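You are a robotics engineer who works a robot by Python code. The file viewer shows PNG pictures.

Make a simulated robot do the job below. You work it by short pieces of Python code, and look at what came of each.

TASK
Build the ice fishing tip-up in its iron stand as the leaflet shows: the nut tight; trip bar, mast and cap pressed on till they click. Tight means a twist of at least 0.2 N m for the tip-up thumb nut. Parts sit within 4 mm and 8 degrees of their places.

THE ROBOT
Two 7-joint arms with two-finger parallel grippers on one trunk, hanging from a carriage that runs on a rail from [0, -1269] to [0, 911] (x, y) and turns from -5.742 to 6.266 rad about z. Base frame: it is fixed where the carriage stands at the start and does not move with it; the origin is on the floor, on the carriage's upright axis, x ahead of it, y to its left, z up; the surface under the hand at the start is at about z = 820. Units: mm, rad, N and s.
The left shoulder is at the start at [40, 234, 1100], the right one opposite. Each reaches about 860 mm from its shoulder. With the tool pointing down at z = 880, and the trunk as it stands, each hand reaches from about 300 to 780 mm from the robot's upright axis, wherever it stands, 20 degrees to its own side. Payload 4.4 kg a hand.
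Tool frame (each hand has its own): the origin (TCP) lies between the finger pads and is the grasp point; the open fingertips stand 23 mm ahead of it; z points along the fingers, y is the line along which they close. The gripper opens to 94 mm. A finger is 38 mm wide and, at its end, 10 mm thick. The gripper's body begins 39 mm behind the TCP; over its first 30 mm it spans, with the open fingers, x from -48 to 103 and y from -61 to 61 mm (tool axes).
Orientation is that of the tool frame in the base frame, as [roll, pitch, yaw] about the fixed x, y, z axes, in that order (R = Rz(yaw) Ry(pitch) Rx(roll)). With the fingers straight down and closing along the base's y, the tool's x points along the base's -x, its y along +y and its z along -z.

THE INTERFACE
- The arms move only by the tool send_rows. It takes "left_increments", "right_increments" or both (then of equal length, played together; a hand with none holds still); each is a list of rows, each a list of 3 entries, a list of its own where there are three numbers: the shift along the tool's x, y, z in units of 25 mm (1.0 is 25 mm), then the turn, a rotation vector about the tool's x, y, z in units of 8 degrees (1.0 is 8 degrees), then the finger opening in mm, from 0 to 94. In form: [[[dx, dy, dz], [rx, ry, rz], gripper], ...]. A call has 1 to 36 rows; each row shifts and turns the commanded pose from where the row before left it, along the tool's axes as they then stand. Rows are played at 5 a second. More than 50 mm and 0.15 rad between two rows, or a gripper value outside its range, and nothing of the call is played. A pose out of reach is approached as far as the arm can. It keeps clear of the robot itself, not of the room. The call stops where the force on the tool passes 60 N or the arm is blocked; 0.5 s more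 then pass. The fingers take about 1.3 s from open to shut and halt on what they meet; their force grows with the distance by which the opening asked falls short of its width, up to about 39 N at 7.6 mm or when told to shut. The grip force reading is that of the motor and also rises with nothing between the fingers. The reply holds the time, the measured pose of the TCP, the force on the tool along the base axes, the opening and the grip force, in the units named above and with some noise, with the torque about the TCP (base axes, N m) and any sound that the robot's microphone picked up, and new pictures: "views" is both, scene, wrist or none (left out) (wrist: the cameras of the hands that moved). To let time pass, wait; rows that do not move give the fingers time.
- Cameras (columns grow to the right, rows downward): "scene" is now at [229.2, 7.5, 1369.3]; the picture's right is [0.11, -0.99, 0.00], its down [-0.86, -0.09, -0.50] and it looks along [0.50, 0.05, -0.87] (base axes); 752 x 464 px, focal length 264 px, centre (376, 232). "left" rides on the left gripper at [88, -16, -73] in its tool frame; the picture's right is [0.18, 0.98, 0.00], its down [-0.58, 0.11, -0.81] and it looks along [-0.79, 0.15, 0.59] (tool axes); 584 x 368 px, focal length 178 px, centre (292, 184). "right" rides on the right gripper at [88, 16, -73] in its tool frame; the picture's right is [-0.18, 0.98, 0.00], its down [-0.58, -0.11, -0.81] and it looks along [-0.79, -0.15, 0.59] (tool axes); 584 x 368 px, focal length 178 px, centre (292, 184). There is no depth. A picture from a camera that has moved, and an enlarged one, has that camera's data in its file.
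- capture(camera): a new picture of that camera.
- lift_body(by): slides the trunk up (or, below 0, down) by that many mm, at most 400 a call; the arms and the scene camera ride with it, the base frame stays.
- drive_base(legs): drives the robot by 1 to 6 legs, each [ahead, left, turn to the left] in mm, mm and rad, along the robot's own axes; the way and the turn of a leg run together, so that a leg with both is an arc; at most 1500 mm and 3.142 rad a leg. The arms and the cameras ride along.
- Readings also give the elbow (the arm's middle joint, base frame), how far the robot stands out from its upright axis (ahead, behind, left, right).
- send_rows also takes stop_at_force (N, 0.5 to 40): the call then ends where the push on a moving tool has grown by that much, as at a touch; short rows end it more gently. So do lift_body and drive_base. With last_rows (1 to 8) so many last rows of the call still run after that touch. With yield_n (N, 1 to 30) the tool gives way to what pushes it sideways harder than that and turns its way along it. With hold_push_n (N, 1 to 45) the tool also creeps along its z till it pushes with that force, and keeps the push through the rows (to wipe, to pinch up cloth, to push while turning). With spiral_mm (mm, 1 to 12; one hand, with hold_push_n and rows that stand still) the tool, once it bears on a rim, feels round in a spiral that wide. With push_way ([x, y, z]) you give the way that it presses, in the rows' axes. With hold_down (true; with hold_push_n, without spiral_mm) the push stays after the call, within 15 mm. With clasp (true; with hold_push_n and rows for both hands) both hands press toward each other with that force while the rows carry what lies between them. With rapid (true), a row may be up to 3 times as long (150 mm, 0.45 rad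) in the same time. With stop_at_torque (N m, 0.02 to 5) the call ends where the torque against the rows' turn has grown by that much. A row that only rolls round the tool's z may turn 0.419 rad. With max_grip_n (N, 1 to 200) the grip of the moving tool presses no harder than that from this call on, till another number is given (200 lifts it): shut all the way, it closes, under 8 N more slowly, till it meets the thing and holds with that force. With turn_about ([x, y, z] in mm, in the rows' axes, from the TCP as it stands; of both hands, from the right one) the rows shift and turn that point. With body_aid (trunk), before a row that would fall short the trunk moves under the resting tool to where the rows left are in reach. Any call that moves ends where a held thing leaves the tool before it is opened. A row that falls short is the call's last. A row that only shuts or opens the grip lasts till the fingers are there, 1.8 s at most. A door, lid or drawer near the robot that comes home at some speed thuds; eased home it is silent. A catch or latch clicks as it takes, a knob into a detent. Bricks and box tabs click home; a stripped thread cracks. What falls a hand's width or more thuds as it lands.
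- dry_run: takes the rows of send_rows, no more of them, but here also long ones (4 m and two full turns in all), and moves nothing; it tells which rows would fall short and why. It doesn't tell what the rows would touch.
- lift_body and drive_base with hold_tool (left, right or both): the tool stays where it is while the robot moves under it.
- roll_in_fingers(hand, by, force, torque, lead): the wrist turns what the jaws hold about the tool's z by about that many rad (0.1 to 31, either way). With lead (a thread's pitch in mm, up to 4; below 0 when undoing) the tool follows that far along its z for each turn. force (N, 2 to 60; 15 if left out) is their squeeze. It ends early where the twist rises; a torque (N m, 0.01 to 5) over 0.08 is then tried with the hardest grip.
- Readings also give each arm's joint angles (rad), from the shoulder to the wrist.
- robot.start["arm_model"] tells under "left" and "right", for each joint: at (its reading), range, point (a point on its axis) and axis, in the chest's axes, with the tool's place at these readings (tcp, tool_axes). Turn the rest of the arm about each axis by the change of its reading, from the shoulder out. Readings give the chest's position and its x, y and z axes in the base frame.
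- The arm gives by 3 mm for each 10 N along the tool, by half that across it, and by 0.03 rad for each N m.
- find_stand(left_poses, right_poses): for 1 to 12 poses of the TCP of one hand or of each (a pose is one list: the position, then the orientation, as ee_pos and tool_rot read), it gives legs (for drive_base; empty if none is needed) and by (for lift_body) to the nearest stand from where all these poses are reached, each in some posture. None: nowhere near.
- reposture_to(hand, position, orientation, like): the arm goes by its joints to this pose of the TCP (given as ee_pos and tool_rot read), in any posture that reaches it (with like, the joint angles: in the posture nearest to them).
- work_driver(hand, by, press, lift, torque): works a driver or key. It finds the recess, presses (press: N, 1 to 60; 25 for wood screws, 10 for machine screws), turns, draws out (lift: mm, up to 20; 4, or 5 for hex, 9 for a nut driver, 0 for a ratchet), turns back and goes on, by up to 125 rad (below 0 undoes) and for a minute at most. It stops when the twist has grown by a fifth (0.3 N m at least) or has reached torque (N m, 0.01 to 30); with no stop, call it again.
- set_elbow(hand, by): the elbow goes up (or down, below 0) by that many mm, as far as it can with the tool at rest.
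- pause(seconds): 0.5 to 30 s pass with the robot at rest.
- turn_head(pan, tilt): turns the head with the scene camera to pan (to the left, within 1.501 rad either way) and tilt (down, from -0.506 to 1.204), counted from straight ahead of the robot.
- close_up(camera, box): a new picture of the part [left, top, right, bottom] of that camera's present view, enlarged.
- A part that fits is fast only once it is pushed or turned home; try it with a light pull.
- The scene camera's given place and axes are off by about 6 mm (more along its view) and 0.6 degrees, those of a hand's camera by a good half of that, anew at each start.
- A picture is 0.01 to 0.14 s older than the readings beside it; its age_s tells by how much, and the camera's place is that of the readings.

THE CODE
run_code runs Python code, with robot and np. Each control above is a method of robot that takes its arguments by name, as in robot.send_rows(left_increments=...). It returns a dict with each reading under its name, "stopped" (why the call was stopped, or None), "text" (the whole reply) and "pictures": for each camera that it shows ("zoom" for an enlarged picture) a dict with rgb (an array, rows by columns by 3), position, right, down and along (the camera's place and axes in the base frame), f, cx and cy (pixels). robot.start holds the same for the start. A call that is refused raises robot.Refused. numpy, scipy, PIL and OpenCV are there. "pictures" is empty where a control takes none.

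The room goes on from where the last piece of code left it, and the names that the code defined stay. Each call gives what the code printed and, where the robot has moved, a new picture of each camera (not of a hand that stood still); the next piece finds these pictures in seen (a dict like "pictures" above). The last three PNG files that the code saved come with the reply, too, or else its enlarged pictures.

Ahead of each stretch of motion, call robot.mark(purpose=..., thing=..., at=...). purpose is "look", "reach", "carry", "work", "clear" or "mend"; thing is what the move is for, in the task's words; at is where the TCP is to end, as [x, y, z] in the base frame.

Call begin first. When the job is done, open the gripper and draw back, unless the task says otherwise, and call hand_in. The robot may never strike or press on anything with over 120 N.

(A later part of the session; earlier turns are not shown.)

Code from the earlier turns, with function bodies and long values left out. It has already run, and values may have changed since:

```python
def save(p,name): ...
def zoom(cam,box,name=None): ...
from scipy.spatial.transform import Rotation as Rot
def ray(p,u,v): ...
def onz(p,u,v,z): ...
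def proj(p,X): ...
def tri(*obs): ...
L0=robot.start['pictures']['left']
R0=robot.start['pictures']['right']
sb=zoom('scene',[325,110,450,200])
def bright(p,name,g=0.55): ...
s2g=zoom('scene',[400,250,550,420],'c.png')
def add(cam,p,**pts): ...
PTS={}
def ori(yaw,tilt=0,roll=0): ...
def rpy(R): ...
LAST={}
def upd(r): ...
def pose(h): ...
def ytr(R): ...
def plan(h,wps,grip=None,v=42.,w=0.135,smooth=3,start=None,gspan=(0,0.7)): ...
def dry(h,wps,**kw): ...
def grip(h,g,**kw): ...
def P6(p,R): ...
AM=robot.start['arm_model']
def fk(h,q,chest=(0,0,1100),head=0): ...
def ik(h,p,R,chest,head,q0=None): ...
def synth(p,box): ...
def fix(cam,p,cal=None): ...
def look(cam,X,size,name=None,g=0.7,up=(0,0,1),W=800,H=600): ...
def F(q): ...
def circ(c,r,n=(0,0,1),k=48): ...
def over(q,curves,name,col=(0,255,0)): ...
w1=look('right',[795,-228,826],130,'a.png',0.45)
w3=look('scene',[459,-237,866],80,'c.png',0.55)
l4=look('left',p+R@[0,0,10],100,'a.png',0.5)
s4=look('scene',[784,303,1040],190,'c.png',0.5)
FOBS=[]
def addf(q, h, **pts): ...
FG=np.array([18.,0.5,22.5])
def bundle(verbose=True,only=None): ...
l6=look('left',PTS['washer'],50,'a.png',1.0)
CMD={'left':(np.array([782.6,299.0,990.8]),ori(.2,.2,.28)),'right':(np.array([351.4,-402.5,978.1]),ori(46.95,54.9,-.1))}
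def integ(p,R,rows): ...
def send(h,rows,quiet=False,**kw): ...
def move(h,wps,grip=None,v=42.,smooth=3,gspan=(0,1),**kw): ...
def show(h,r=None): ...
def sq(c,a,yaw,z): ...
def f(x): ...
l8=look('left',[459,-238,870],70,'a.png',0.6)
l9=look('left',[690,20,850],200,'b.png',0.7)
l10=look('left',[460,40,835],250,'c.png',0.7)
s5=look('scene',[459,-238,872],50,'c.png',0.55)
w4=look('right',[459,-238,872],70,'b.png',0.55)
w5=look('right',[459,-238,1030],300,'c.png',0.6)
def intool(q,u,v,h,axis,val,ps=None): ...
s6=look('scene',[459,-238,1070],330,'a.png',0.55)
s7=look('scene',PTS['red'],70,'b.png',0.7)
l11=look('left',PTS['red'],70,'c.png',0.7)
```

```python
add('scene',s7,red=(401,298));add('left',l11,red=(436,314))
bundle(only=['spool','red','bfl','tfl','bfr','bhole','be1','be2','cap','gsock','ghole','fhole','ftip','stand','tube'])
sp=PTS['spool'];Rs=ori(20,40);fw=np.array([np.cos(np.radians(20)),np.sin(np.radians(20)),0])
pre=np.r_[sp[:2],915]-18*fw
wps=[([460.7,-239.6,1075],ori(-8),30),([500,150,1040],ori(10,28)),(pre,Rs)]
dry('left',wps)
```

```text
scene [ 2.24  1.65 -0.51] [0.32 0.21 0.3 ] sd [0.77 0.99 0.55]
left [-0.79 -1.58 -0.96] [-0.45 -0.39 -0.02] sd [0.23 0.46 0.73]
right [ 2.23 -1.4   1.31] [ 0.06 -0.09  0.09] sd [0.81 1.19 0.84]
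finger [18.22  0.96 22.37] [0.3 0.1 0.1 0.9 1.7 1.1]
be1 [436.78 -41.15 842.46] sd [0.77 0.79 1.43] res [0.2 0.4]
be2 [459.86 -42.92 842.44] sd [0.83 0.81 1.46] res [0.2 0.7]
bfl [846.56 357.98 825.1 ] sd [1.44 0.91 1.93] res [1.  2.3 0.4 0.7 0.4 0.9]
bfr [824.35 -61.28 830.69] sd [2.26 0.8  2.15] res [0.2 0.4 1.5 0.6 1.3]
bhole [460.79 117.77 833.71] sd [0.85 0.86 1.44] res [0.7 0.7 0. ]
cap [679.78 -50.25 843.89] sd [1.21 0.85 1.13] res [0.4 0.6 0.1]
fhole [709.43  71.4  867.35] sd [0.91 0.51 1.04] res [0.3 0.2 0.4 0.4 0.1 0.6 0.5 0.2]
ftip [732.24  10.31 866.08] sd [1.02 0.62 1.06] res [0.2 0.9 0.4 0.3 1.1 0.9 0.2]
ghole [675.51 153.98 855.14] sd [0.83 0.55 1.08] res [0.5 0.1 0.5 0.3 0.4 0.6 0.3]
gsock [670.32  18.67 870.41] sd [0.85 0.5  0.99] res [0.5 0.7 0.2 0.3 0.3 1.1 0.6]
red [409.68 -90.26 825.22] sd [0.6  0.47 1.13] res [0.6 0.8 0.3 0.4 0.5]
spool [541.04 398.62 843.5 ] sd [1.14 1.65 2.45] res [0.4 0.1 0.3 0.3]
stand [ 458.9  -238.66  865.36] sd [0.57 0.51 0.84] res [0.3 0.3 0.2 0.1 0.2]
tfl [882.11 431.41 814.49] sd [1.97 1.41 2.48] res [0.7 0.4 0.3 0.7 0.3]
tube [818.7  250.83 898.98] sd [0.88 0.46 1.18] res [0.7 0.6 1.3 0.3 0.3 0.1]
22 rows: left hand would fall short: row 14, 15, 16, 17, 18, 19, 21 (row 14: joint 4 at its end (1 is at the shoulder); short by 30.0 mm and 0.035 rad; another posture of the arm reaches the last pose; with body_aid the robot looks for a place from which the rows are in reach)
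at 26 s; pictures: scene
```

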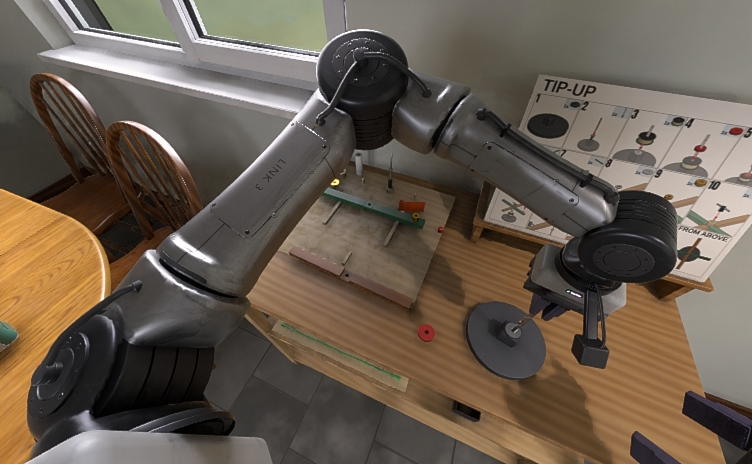

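```python
for yaw in (20,0,-15):
    Rs=ori(yaw,40);fw=np.array([np.cos(np.radians(yaw)),np.sin(np.radians(yaw)),0])
    pre=np.r_[sp[:2],905]-15*fw
    wps=[([460.7,-239.6,1075],ori(-8),30),([590,110,1020],ori(yaw/2,20)),([570,310,950],ori(yaw,35)),(pre,Rs)]
    dry('left',wps+[(np.r_[sp[:2],859]-3*fw,Rs)])
    print(ik('left',np.r_[sp[:2],859]-3*fw,Rs,(0,0,1100),-0.6,LAST['left_joint angles']))
```

```text
24 rows: every row is in reach
(array([ 1.32,  2.13, -1.86,  2.27,  0.54, -0.94,  1.56]), np.float64(0.012339604437591849), np.float64(0.2427079223321993), array([ 212.71,  542.06, 1133.86]))
24 rows: every row is in reach
(array([ 1.29,  2.2 , -1.85,  2.22,  0.65, -0.61,  1.16]), np.float64(0.007378887295925052), np.float64(0.29740427852062945), array([ 189.43,  543.07, 1145.44]))
24 rows: every row is in reach
(array([ 1.17,  2.2 , -1.81,  2.15,  0.89, -0.35,  0.76]), np.float64(0.013518797869137318), np.float64(0.3617884664943096), array([ 193.43,  539.08, 1169.32]))
at 26 s; pictures: scene
```

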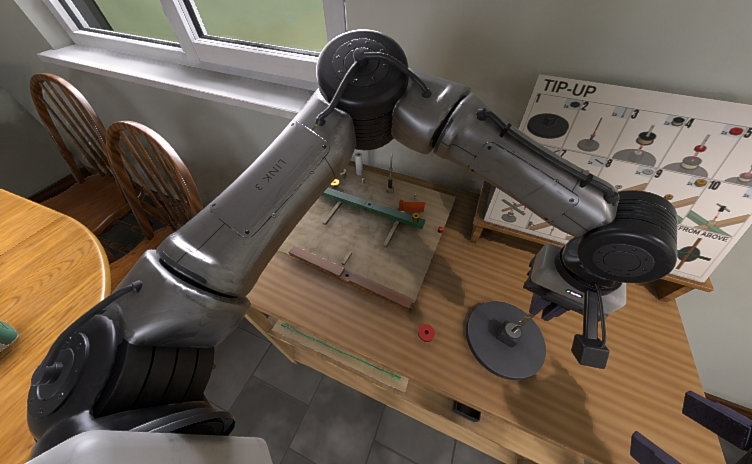

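```python
def fwd(yaw): return np.array([np.cos(np.radians(yaw)),np.sin(np.radians(yaw)),0])
def mark(purpose,thing,at): robot.mark(purpose=purpose,thing=thing,at=[float(a) for a in at])
yaw=20;Rs=ori(yaw,40);fw=fwd(yaw);pre=np.r_[sp[:2],900]-15*fw
mark('clear','spindle',[460.7,-239.6,1075])
grip('left',30,quiet=True)
mark('reach','spool',np.r_[sp[:2],859])
r=move('left',[([460.7,-239.6,1080],ori(-8),28),([590,110,1020],ori(yaw/2,20)),([570,310,950],ori(yaw,35)),(pre,Rs)],grip=80,smooth=2.5)
a1=look('left',sp,90,'a.png',0.6)
a2=look('scene',sp+[0,0,15],160,'b.png',0.6)
a3=look('right',[459,-238,1005],70,'c.png',0.7)
```

```text
left t 32.9 pos [526.7 395.  901.6] ytr [19.74 39.99  0.03] F [-1.0, 0.2, -0.2] M [0.01, 0.04, 0.0] w 79.9 gf 0.0 q [ 2.12  2.38 -2.01  2.34  0.7  -1.4   0.94] stopped None
   meas-cmd [-0.24  1.51  1.6 ] [ 0.02  0.02 -0.23]
at 33 s; pictures: scene, left, a.png, b.png, c.png
```

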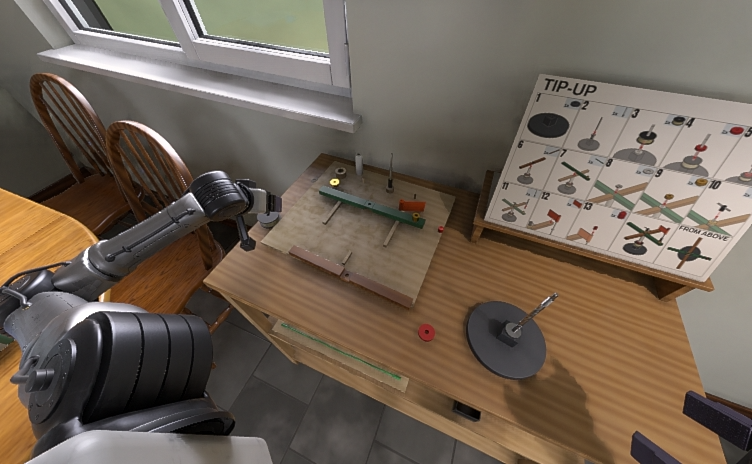

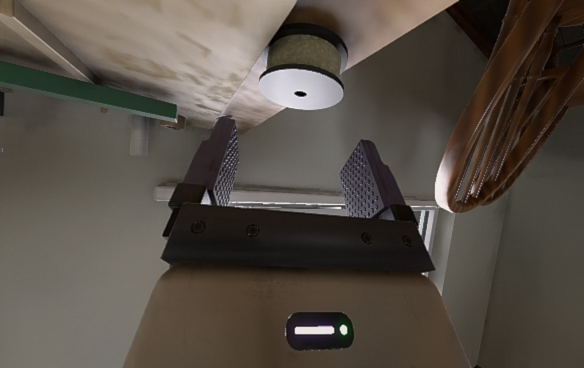

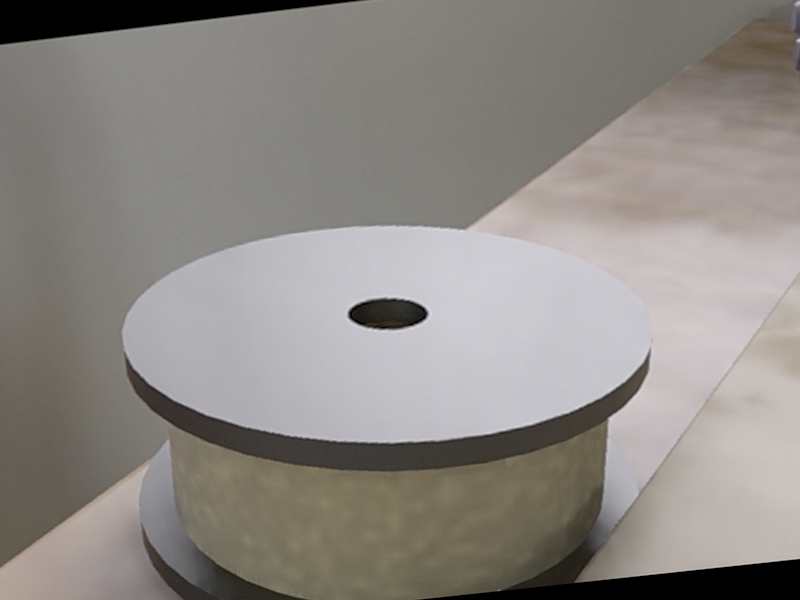

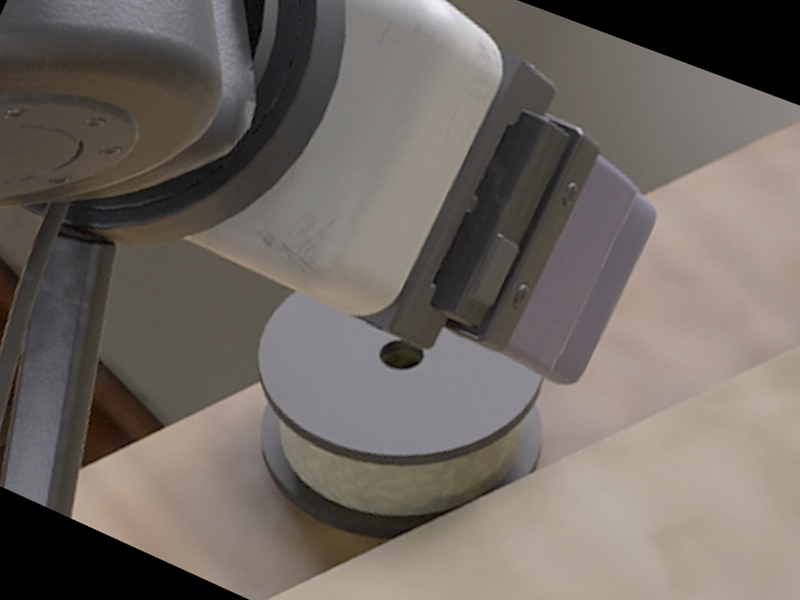

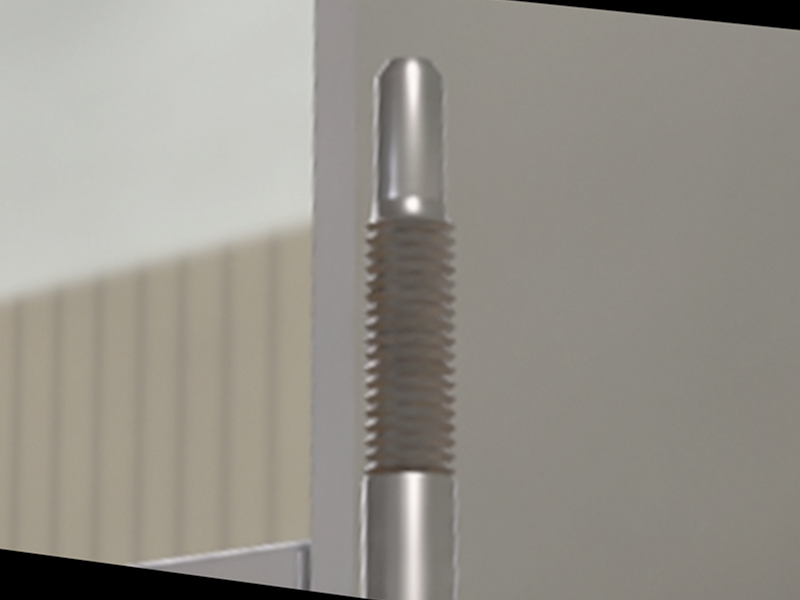

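```python
add('left',a1,spool=(388,313));add('scene',a2,spool=(402,354))
bundle(only=['spool'])
print(tri((F(a1),388,313),(F(a2),402,354)),LAST['left_elbow'])
a4=look('scene',[459,-238,1020],40,'b.png',0.7)
sp=PTS['spool']
over(a1,[circ(sp,29),circ(sp-[0,0,3],29),circ(sp-[0,0,23],29),circ(sp-[0,0,26],29)],'a.png')
```

```text
scene [ 2.26  1.69 -0.53] [0.32 0.2  0.3 ] sd [0.76 0.99 0.52]
left [-0.84 -1.64 -0.9 ] [-0.46 -0.37 -0.  ] sd [0.22 0.46 0.64]
right [ 2.23 -1.38  1.35] [ 0.06 -0.09  0.08] sd [0.81 1.19 0.82]
finger [18.22  0.95 22.39] [0.2 0.1 0.1 0.9 1.5 0.9]
spool [541.89 400.45 841.23] sd [0.77 0.54 0.58] res [0.1 0.6 0.7 0.7 0.1 0.8]
(array([543.27, 401.22, 840.5 ]), array([0.08, 0.08])) [150.9, 521.4, 955.5]
at 33 s; pictures: b.png, a.png
```

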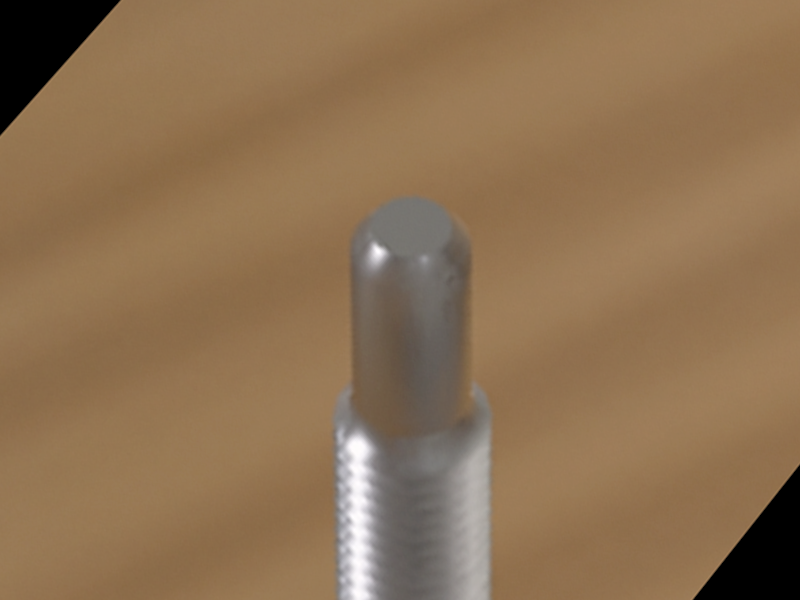

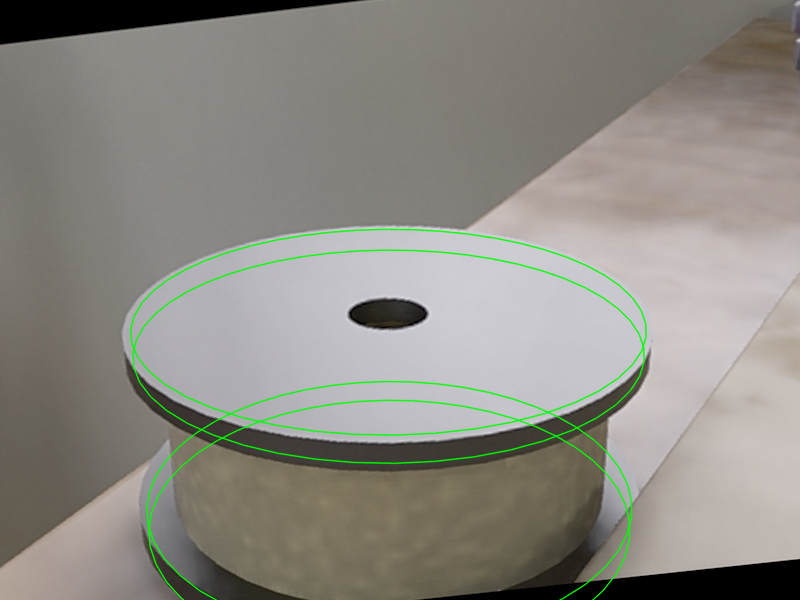

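```python
SPT,e=tri((F(a3),409,59),(F(a4),412,226));print('spindle top',SPT,e)
def rebase(h,k=0.7):
    p,R=pose(h);c,Rc=CMD[h]
    CMD[h]=(c+k*(p-c),Rot.from_rotvec(k*Rot.from_matrix(R@Rc.T).as_rotvec()).as_matrix()@Rc)
rebase('left')
g=np.r_[542.3,400.7,856.5]-4*fw
mark('reach','spool',g)
r=move('left',[(g+[0,0,15],Rs),(g,Rs)],v=16,smooth=2)
r=grip('left',0,max_grip_n=20)
a1=look('left',sp,110,'a.png',0.6)
```

```text
spindle top [ 458.85 -238.77 1026.05] [0.55 0.55]
left t 34.3 pos [539.6 400.2 857.5] ytr [20.03 40.16 -0.32] F [-0.3, 1.8, 5.3] M [-0.21, -0.06, 0.01] w 79.8 gf 0.1 q [ 2.01  2.33 -2.12  2.26  0.61 -1.22  1.06] stopped None
   meas-cmd [1.06 0.87 1.  ] [-0.17 -0.24 -0.18]
left t 35.8 pos [541.4 399.  858.9] ytr [20.43 40.11 -0.66] F [0.1, -3.0, 6.6] M [-0.3, -0.07, -0.04] w 56.3 gf 16.8 q [ 2.01  2.33 -2.12  2.26  0.61 -1.21  1.06] stopped None
  > left_mean force: [-0.26, -1.76, 5.76]
  > right_mean force: [-0.08, -0.16, 0.12]
   meas-cmd [ 2.86 -0.33  2.4 ] [-0.44 -0.28  0.  ]
at 36 s; pictures: scene, left, a.png
```

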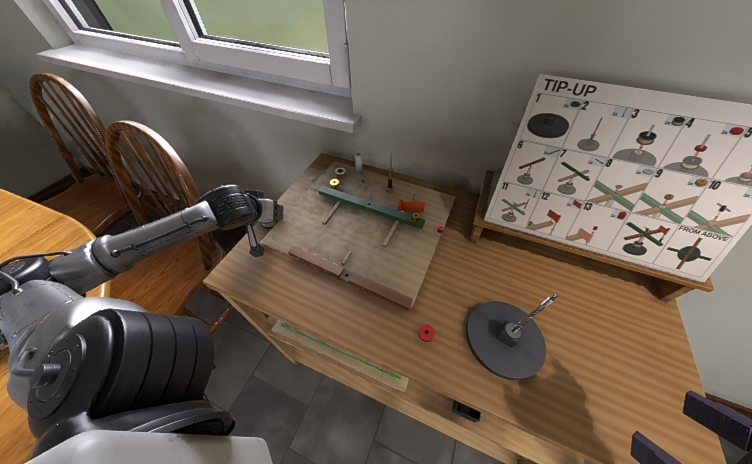

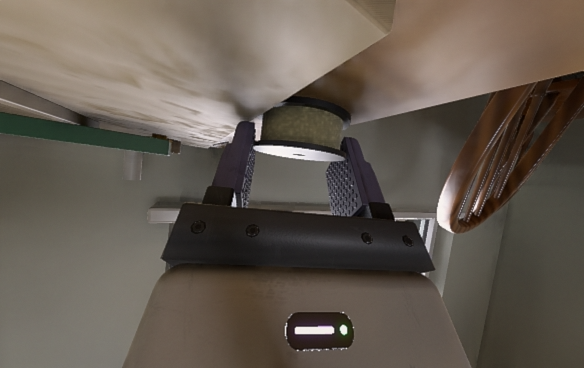

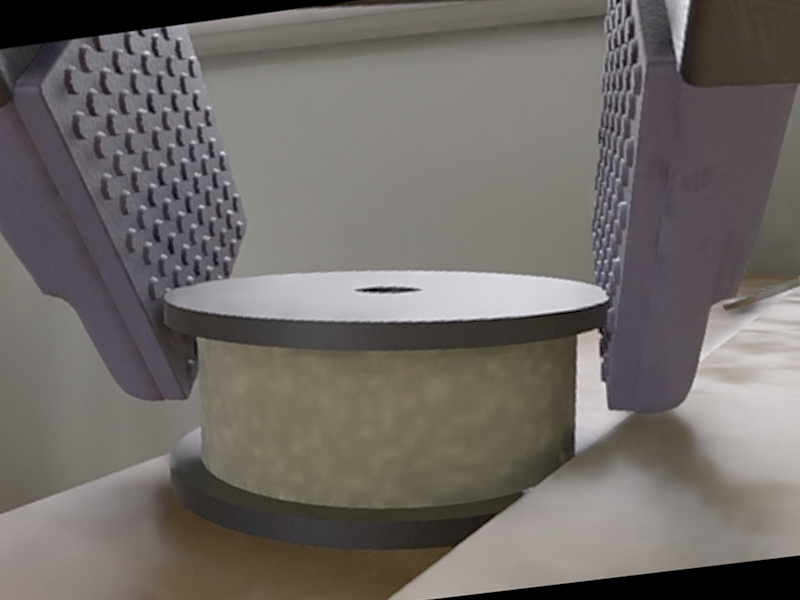

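```python
c=robot.capture(camera='left');print(c['text'][:400]);print({k:v for k,v in c['pictures']['left'].items() if k!='rgb'})
p,R=pose('left');print(p+R@[88,-16,-73], a1['position'],F(a1)['position'])
print(proj(F(a1),p+R@[FG[0],28.15+FG[1],FG[2]]),proj(F(a1),p+R@[FG[0],-28.15-FG[1],FG[2]]),proj(F(a1),sp))
for q in (l4,l8,l11,a1):
    pp,RR=q['tcp'];print(RR.T@(q['position']-pp),np.round((RR.T@q['Rc']).T.ravel(),4).tolist())
```

```text
taken
{'position': array([437.7, 345.7, 855.9]), 'right': array([-0.47,  0.88, -0.13]), 'down': array([-0.11,  0.09,  0.99]), 'along': array([0.88, 0.48, 0.06]), 'f': 178.2, 'cx': 292.0, 'cy': 184.0, 'age_s': 0.046}
[439.44 344.85 858.18] [437.7 345.7 855.9] [437.49 344.39 854.33]
[209.15 376.64] [625.13 385.04] [399.99 300.07]
[ 87.05 -17.16 -72.67] [0.1825, 0.9831, -0.0015, -0.5795, 0.1064, -0.8079, -0.7943, 0.1482, 0.5893]
[ 88.59 -16.08 -71.79] [0.1833, 0.9831, 0.0006, -0.5813, 0.1088, -0.8064, -0.7928, 0.1473, 0.5914]
[ 88.13 -16.27 -71.15] [0.1834, 0.9831, -0.0018, -0.5815, 0.1068, -0.8066, -0.7927, 0.149, 0.5912]
[ 90.49 -14.58 -72.13] [0.1836, 0.983, 0.0021, -0.58, 0.11, -0.8071, -0.7937, 0.147, 0.5904]
at 36 s; pictures: none, as the robot has not moved
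```

```python
print(c.keys())
for i in range(4):
    c=robot.capture(camera='left');print(c['pictures']['left']['position'],c.get('left_ee_pos'))
print(seen['left']['position'])
pf,Rf,_=fk('left',LAST['left_joint angles'],LAST['chest position'],np.arctan2(LAST['chest axes'][0][1],LAST['chest axes'][0][0]));print(pf,ytr(Rf),LAST['chest position'],LAST['left_joint angles'])
for q in (w1,w4,w5,a3): print(q['position'])
for q in (w3,s4,s5,s6,a2,a4): print(q['position'])
```

```text
dict_keys(['stopped', 'text', 'taken', 'pictures'])
[437.7 345.7 855.9] None
[437.7 345.7 855.9] None
[437.7 345.7 855.9] None
[437.7 345.7 855.9] None
[437.7 345.7 855.9]
[540.04 399.21 858.45] [20.34 40.23 -0.81] [0.3, 0.5, 1099.0] [2.014, 2.33, -2.115, 2.265, 0.613, -1.211, 1.063]
[ 264.6 -471.3  948.1]
[ 264.4 -471.4  948.5]
[ 264.4 -471.4  948.5]
[ 264.1 -471.4  948.4]
[ 205.   -59.5 1380.3]
[ 204.8  -59.6 1380. ]
[ 204.8  -59.6 1379.8]
[ 205.   -59.7 1380. ]
[ 204.8  -59.6 1379.1]
[ 204.8  -59.6 1379.1]
at 36 s; pictures: none, as the robot has not moved
```

```python
st=robot.start
for h,P in (('left',L0),('right',R0)):
    RR=Rot.from_euler('xyz',st[h+'_tool_rot']).as_matrix();print(h,RR.T@(P['position']-np.array(st[h+'_ee_pos'])),np.array(AM[h]['tool_axes'])@(P['position']-np.array(AM[h]['tcp'])-np.array(st['chest position'])))
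Ml=Rot.from_matrix([q['tcp'][1].T@q['Rc'] for q in (l4,l8,l11,a1,l6)]).mean().as_matrix()
Mr=np.diag([1,-1,1])@Ml@np.diag([-1,1,1])
MOUNT={'left':(np.array([88.3,-16,-72.6]),Ml),'right':(np.array([88.3,16,-72.6]),Mr)}
def tcp_of(q,h):
    Rc=q.get('Rc',np.array([q['right'],q['down'],q['along']]).T)
    R=Rot.from_matrix(Rc@MOUNT[h][1].T).as_matrix();return np.array(q['position'])-R@MOUNT[h][0],R
def posec(h): return tcp_of(robot.capture(camera=h)['pictures'][h],h)
FOBS[:]=[(o[0],o[1],tcp_of(l4,'left'))+o[3:] for o in FOBS]
bundle(only=['spool','red','bfl','tfl','bfr','stand','tube','washer','nut'])
CMD['left']=(np.array([539.,399.3,856.3]),Rs)
SPT,e=tri((F(a3),409,59),(F(a4),412,226));print('spindle top',SPT,e)
pc,Rc_=tcp_of(a1,'left');hole=intool(a1,388,290,'left',1,0,(pc,Rc_));print(Rc_.T@(PTS['spool']-pc),pc)
yaw=-40;Rp=ori(yaw,40);hv=np.r_[SPT[:2],1026+26+15+8]-3*fwd(yaw)
wps=[([539,399.3,890],Rs,18),([575,300,970],ori(10,40)),([620,80,1060],ori(-12,40)),([490,-200,1092],ori(-36,40)),(hv,Rp,20)]
dry('left',wps+[(hv-[0,0,165],Rp)])
```

```text
left [ 88.52 -14.99 -71.18] [ 88.6  -14.98 -72.1 ]
right [ 87.55  16.61 -72.59] [ 87.06  16.8  -71.95]
scene [ 2.62  0.53 -1.23] [0.28 0.25 0.36] sd [0.77 0.99 0.52]
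left [-2.18 -0.54 -1.13] [-0.42 -0.36  0.04] sd [0.23 0.46 0.65]
right [ 1.17 -1.04  0.84] [ 0.01 -0.12  0.14] sd [0.8  1.17 0.82]
finger [18.35  1.13 22.46] [0.3 0.1 0.1 1.1 1.3 0.9]
bfl [847.23 356.99 825.75] sd [1.41 0.9  1.89] res [0.9 2.5 0.4 0.8 0.3 0.9]
bfr [824.81 -62.29 831.19] sd [2.26 0.8  2.14] res [0.3 0.3 1.5 0.5 1.2]
nut [735.34 295.38 841.79] sd [0.73 0.54 1.13] res [0.6 0.7 0.7 0.5 0.2 0.9 0.7]
red [410.13 -90.92 825.54] sd [0.6  0.47 1.12] res [0.7 0.8 0.4 0.5 0.6]
spool [542.5  399.49 842.21] sd [0.79 0.55 0.59] res [0.1 0.7 0.7 0.8 0.1 0.9]
stand [ 459.24 -239.6   865.6 ] sd [0.56 0.51 0.84] res [0.4 0.4 0.3 0.  0.1]
tfl [882.88 430.53 815.06] sd [1.95 1.41 2.45] res [0.5 0.5 0.4 0.6 0.2]
tube [819.23 249.77 899.81] sd [0.85 0.45 1.13] res [0.8 0.7 1.4 0.4 0.2 0.2]
washer [736.17 370.78 825.26] sd [0.79 0.7  1.38] res [0.4 0.7 0.8 0.6 0.6 0.4]
spindle top [ 459.45 -239.8  1026.45] [0.61 0.61]
[ 7.71 -1.02 13.1 ] [539.69 399.73 857.19]
28 rows: every row is in reach
at 36 s; pictures: scene
```

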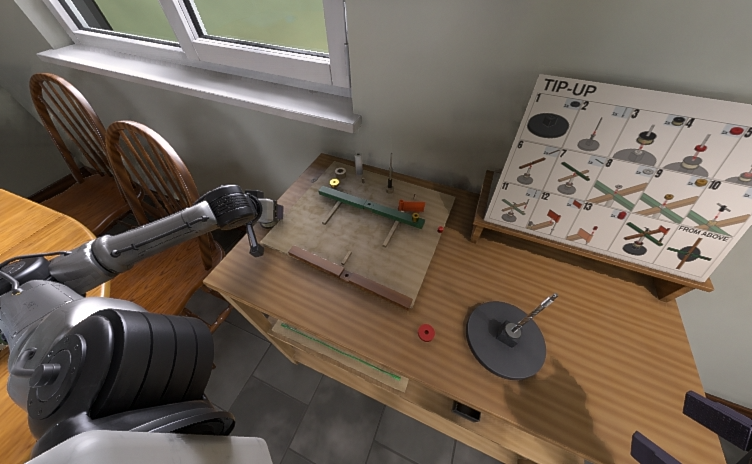

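```python
mark('carry','spool',np.r_[hv[:2],910])
r=move('left',wps,smooth=2.5)
b1=look('right',SPT+[0,0,12],80,'a.png',0.55)
b2=look('left',SPT+[0,0,12],90,'b.png',0.55)
```

```text
left t 40.9 pos [ 458.7 -237.8 1074.8] ytr [-39.91  39.88   0.09] F [0.6, 0.6, -0.5] M [-0.02, 0.01, 0.01] w 56.2 gf 19.5 q [ 2.01  0.52 -1.78  2.06  1.22 -1.33  1.53] stopped None
   meas-cmd [ 1.55  0.07 -0.2 ] [0.13 0.05 0.15]
at 41 s; pictures: scene, left, a.png, b.png
```

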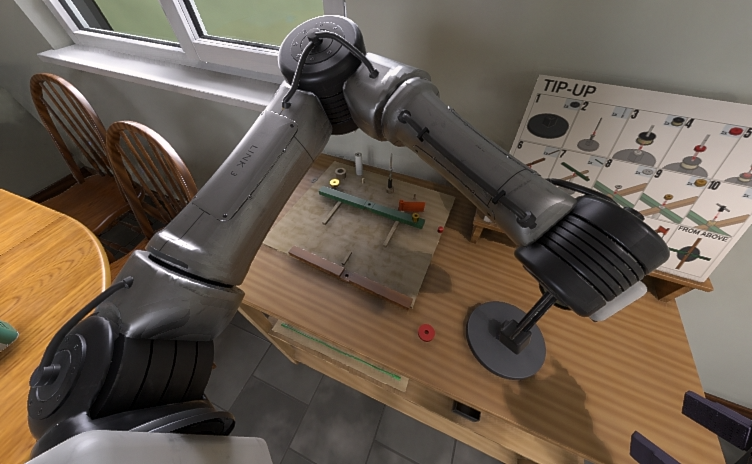

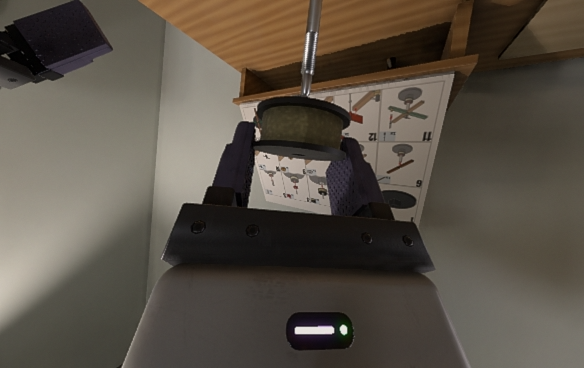

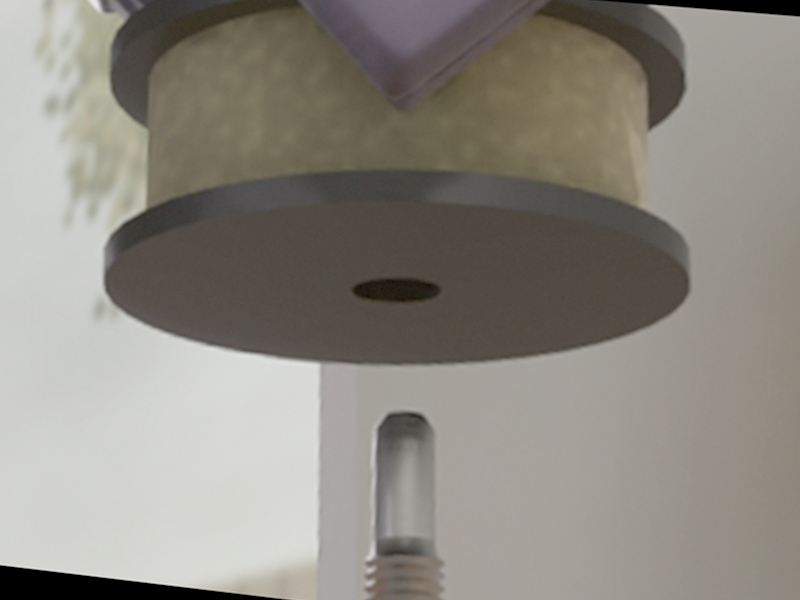

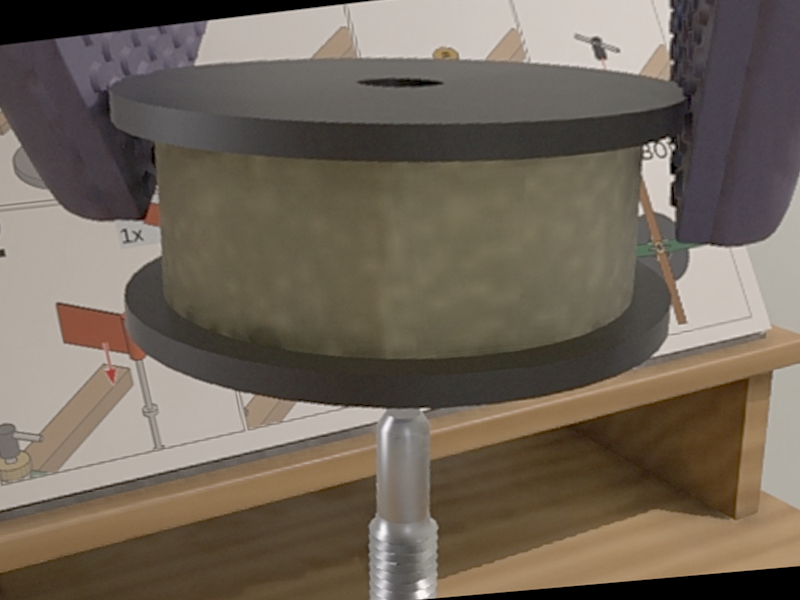

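```python
def align(X,*obs):
    A=[];b=[]
    for q,du in obs:
        f=F(q);A.append(f['right'][:2]);b.append(du*((X-f['position'])@f['along'])/q['f'])
    return np.r_[np.linalg.lstsq(np.array(A),np.array(b),rcond=None)[0],0]
tb1=look('left',[775,-218,832],90,'c.png',0.45)
d=align(SPT,(b1,8.5),(b2,5.5));print(d)
p0=CMD['left'][0]+d;cv_=Rp.T@np.array([0,0,-13.5]);piv=p0+Rp@cv_;R2=ori(-40,47)
wps=[(p0-[0,0,6],Rp),(p0-[0,0,55],Rp),(piv-[0,0,90]-R2@cv_,R2),(piv-[0,0,173]-R2@cv_,R2)]
r=move('left',wps,v=5.3,smooth=1,stop_at_force=7)
b1=look('right',[459,-239,885],100,'a.png',0.55)
b2=look('right',[459,-239,960],240,'b.png',0.55)
```

```text
[ 0.31 -0.93  0.  ]
left t 48.7 pos [ 458.9 -238.4  909.4] ytr [-39.74  47.38  -0.09] F [-0.2, 0.5, -0.7] M [0.0, -0.06, 0.01] w 56.1 gf 18.8 q [ 1.7   0.47 -1.98  2.13  0.62 -1.32  1.83] stopped stopped in row 34 (left hand): the force on the tool changed by as much as was asked; the commanded pose now lies on the row's line, as far along as the tool got
  > stopped in row 34 (left hand): the force on the tool changed by as much as was asked; the commanded pose now lies on the row's line, as far along as the tool got
   meas-cmd [0. 0. 0.] [0. 0. 0.]
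at 49 s; pictures: scene, left, c.png, a.png, b.png
```

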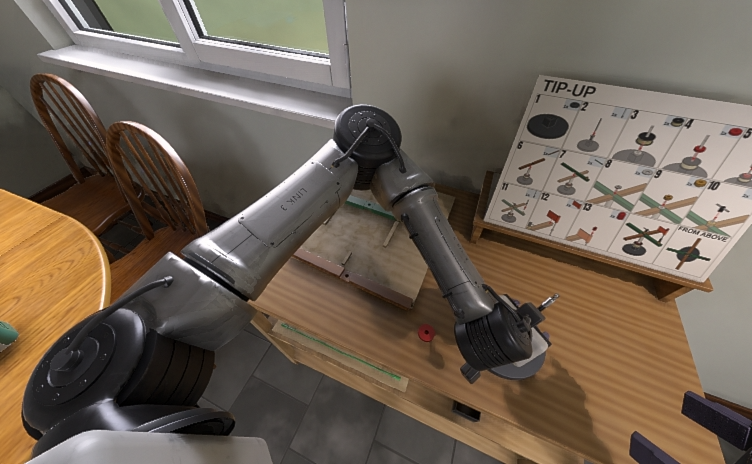

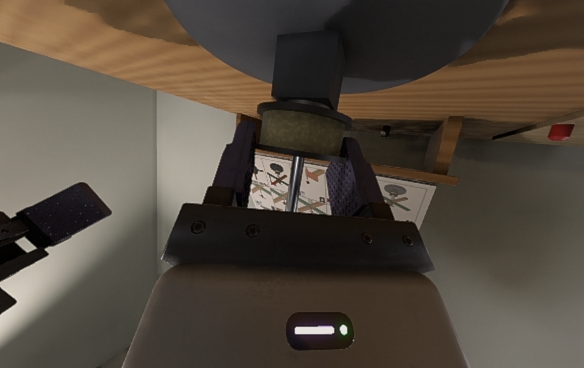

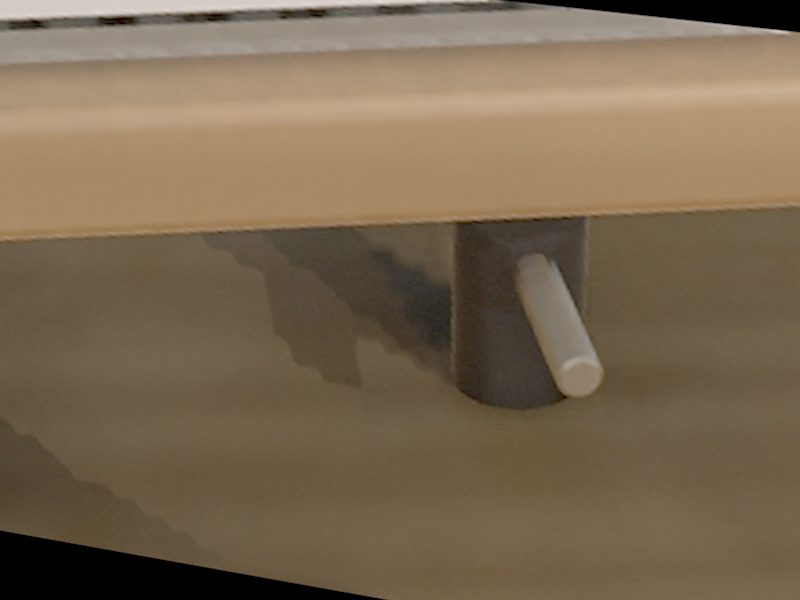

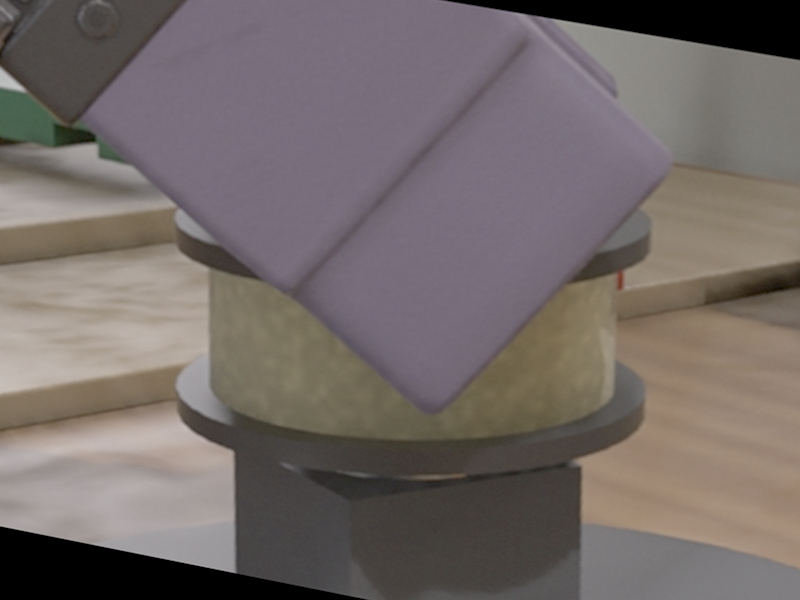

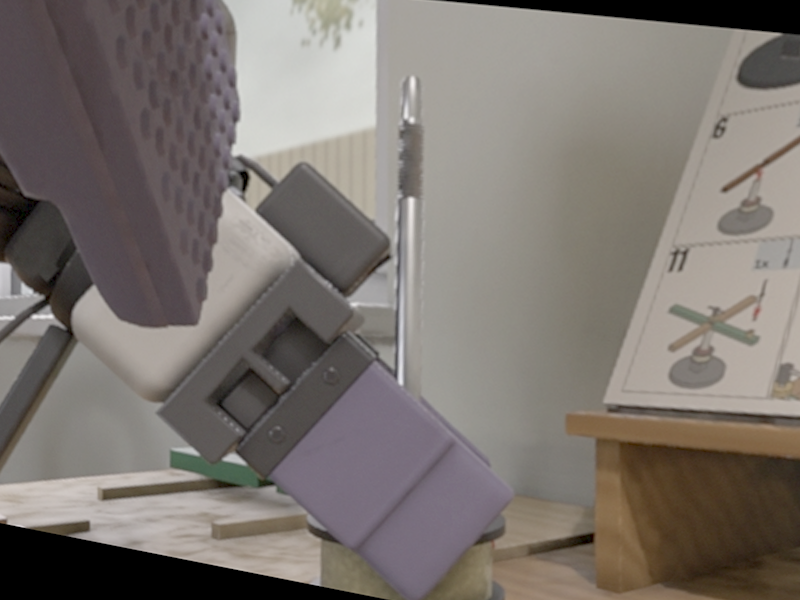

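```python
tb2=look('left',[775,-225,830],110,'c.png',0.45)
tb3=look('left',[690,-150,860],200)
mark('clear','spool',CMD['left'][0]-75*fwd(-40))
grip('left',76,quiet=True)
rd=PTS['red'];yaw=-18;Rr=ori(yaw,47);g=np.r_[rd[:2],848.5]-5.4*fwd(yaw)
mark('reach','red disc',g)
p0=CMD['left'][0]
wps=[(p0-80*fwd(-40),ori(-40,47),25),(g+[0,0,20],Rr,30)]
dry('left',wps+[(g,Rr)])
r=move('left',wps,grip=56,gspan=(0.6,1),smooth=2)
c1=look('left',rd+[0,0,5],90,'a.png',0.6)
c2=look('right',rd+[0,0,5],110,'b.png',0.6)
```

```text
11 rows: every row is in reach
left t 51.8 pos [404.4 -89.1 868.7] ytr [-18.08  46.87   0.21] F [-0.2, 0.5, 0.1] M [0.03, -0.02, -0.03] w 55.9 gf 0.0 q [ 1.57  0.58 -2.07  2.5   0.55 -1.83  2.28] stopped None
   meas-cmd [-0.59  0.15  0.2 ] [0.17 0.08 0.07]
at 52 s; pictures: scene, left, c.png, a.png, b.png
```

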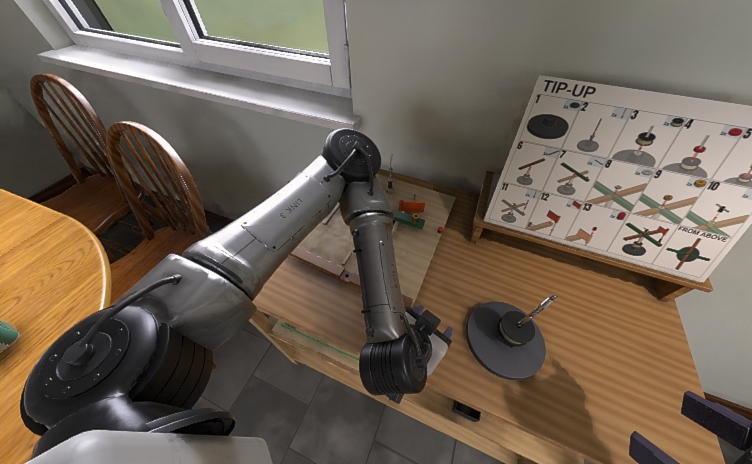

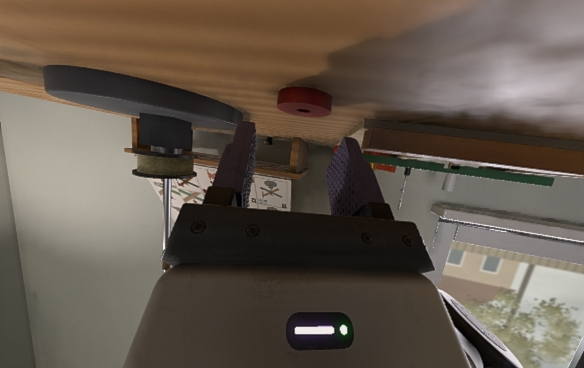

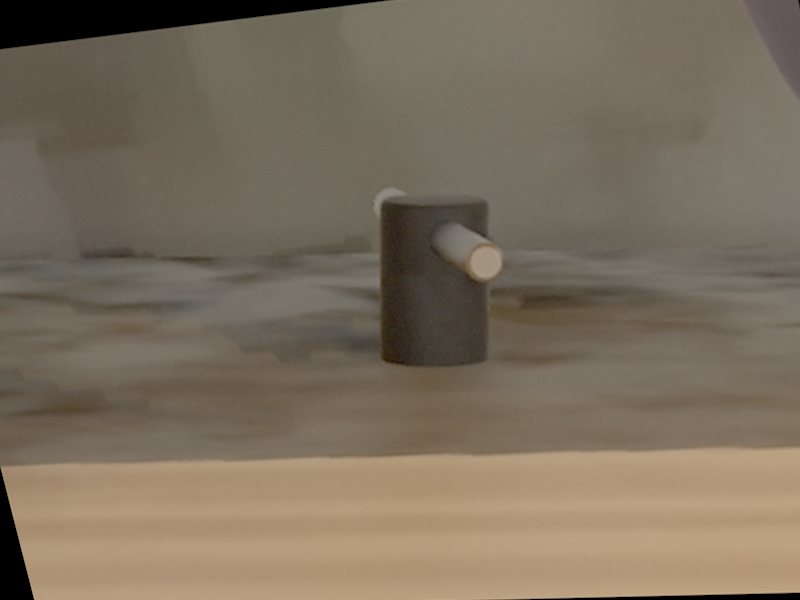

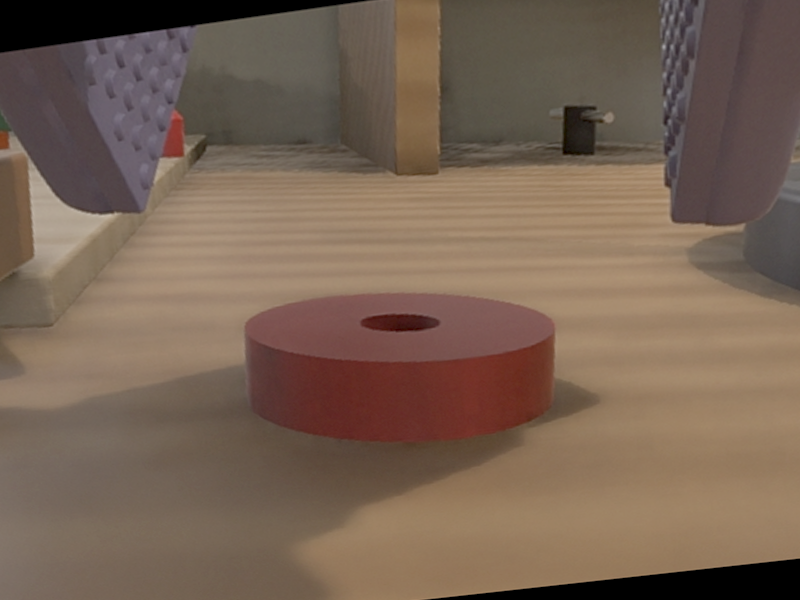

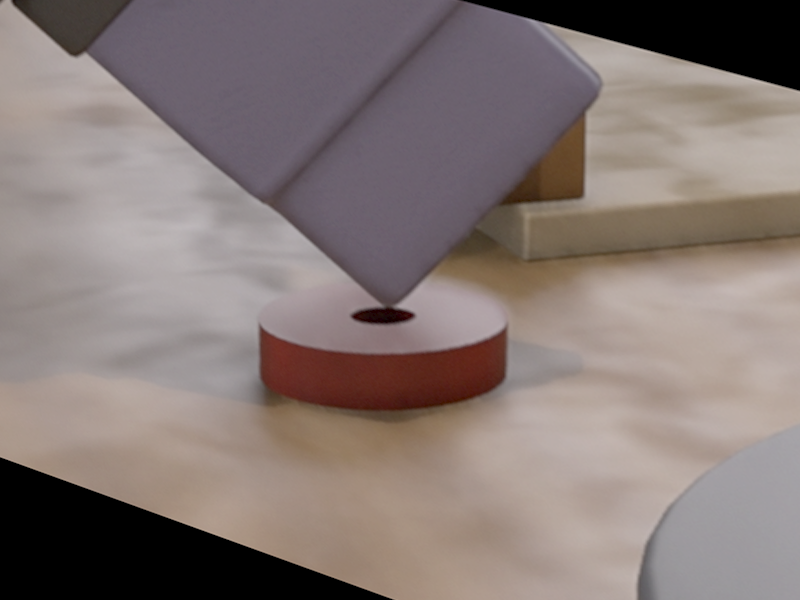

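```python
add('left',c1,red=(400,322),legL1=(397,175),legL2=(439,174),tb_top=(580,106),tb_near=(609,118))
add('right',c2,red=(383,315))
add('left',tb1,tb_near=(580,377));add('left',tb2,tb_near=(485,262),tb_top=(434,200));add('right',w1,tb_top=(336,232))
b3=look('right',[459,-239,885],100)
over(b3,[circ([459.3,-239.6,865.6+5],30),circ([459.3,-239.6,865.6+31],30)],'c.png')
r=move('left',[(CMD['left'][0]-[0,0,19],Rr)],v=8,smooth=1.5,stop_at_force=4)
r=grip('left',0,max_grip_n=15)
c1=look('left',rd+[0,0,5],90,'a.png',0.6)
c2=look('right',rd+[0,0,5],110,'b.png',0.6)
```

```text
left t 53.0 pos [404.9 -89.4 850.4] ytr [-18.08  46.75   0.26] F [0.0, -0.1, -0.2] M [0.03, -0.02, 0.0] w 55.9 gf 0.1 q [ 1.53  0.57 -2.1   2.48  0.49 -1.82  2.29] stopped None
   meas-cmd [-0.09 -0.15  0.9 ] [0.25 0.18 0.11]
left t 55.0 pos [404.9 -89.3 850.2] ytr [-18.2   46.75   0.26] F [0.3, -0.8, -0.1] M [0.01, 0.0, 0.01] w 33.2 gf 14.1 q [ 1.53  0.57 -2.1   2.48  0.49 -1.82  2.29] stopped None
  > left_mean force: [0.02, 0.05, -0.01]
  > right_mean force: [-0.02, -0.04, -0.16]
   meas-cmd [-0.09 -0.05  0.7 ] [ 0.25  0.18 -0.  ]
at 55 s; pictures: scene, left, c.png, a.png, b.png
```

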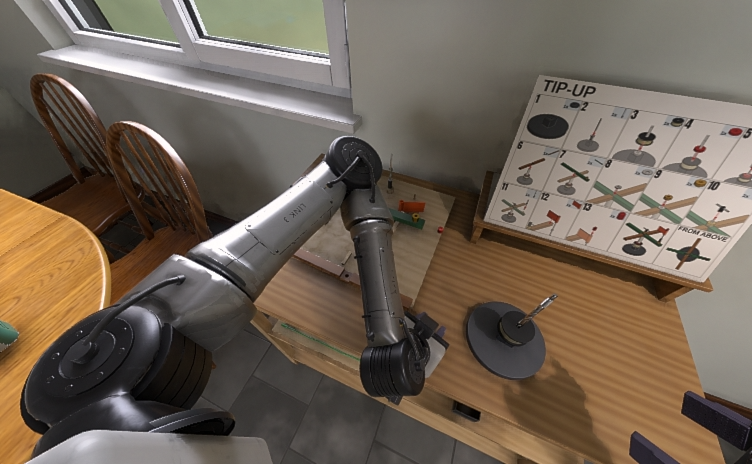

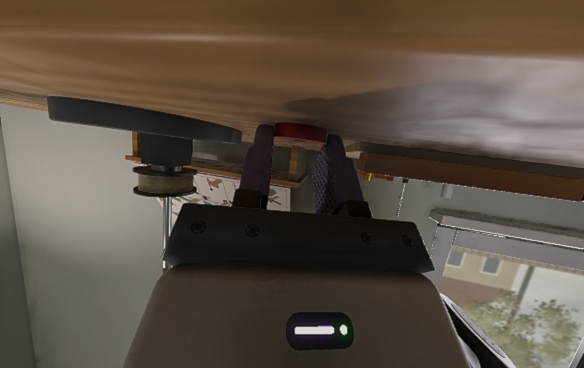

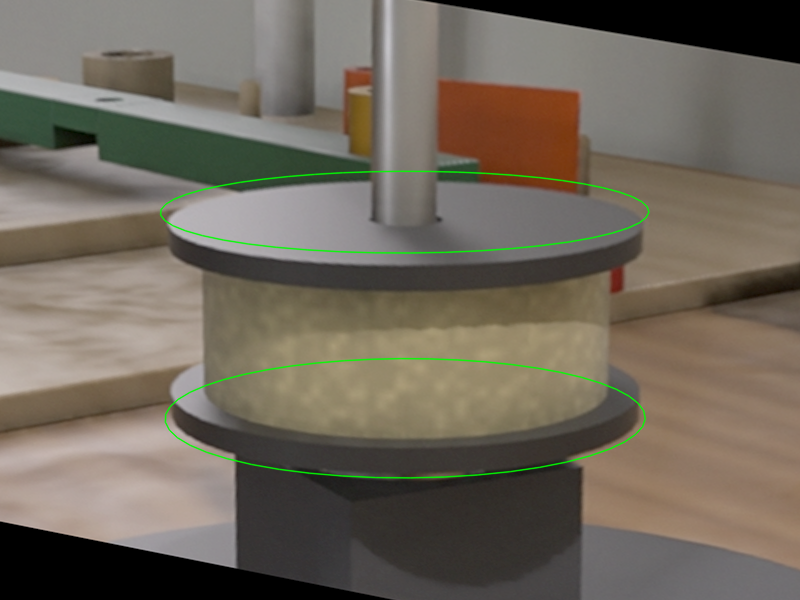

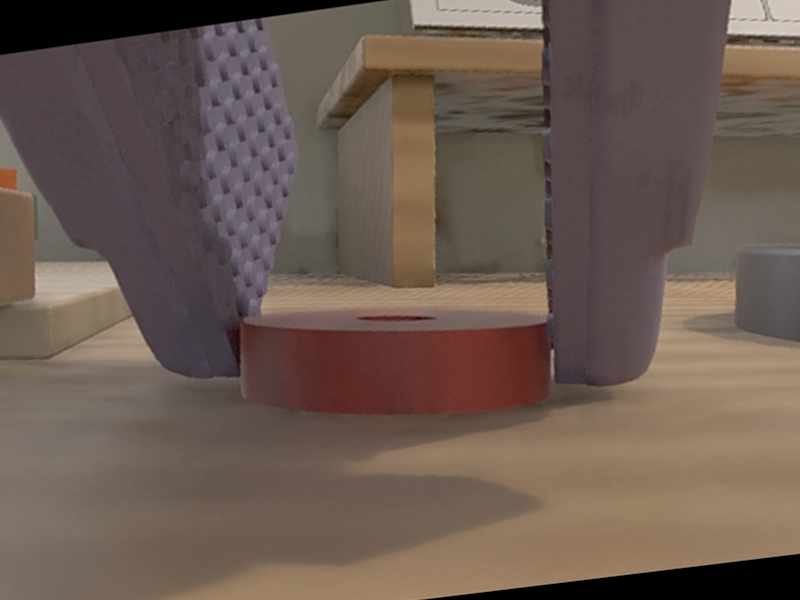

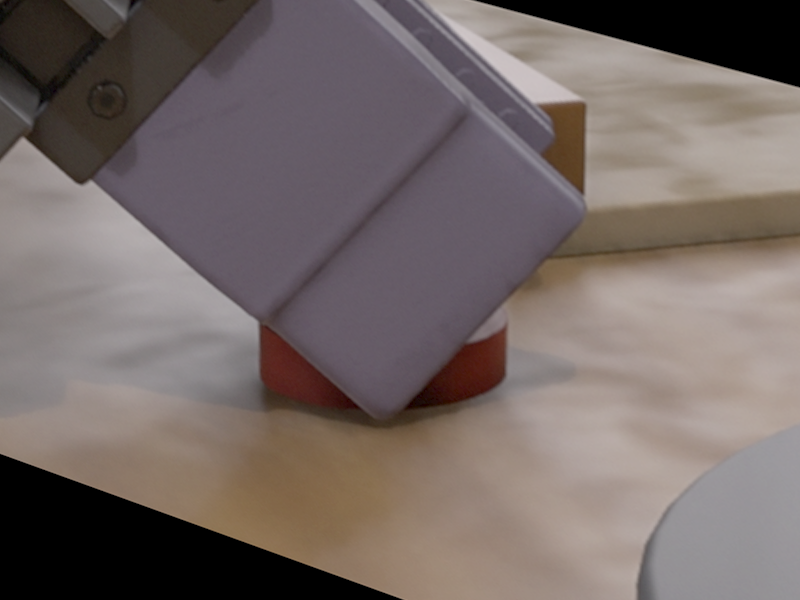

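```python
Rp=ori(-40,47);hv=np.r_[SPT[:2],1066]-5.0*fwd(-40)+[0.3,-0.5,0]
p0=CMD['left'][0]
wps=[(p0+[2,0,10],Rr,12),([445,-105,900],ori(-20,47)),([485,-155,1040],ori(-27,47)),([465,-215,1082],ori(-37,47)),(hv,Rp,20)]
dry('left',wps+[(hv-[0,0,140],Rp)])
```

```text
16 rows: every row is in reach
at 55 s; pictures: scene
```

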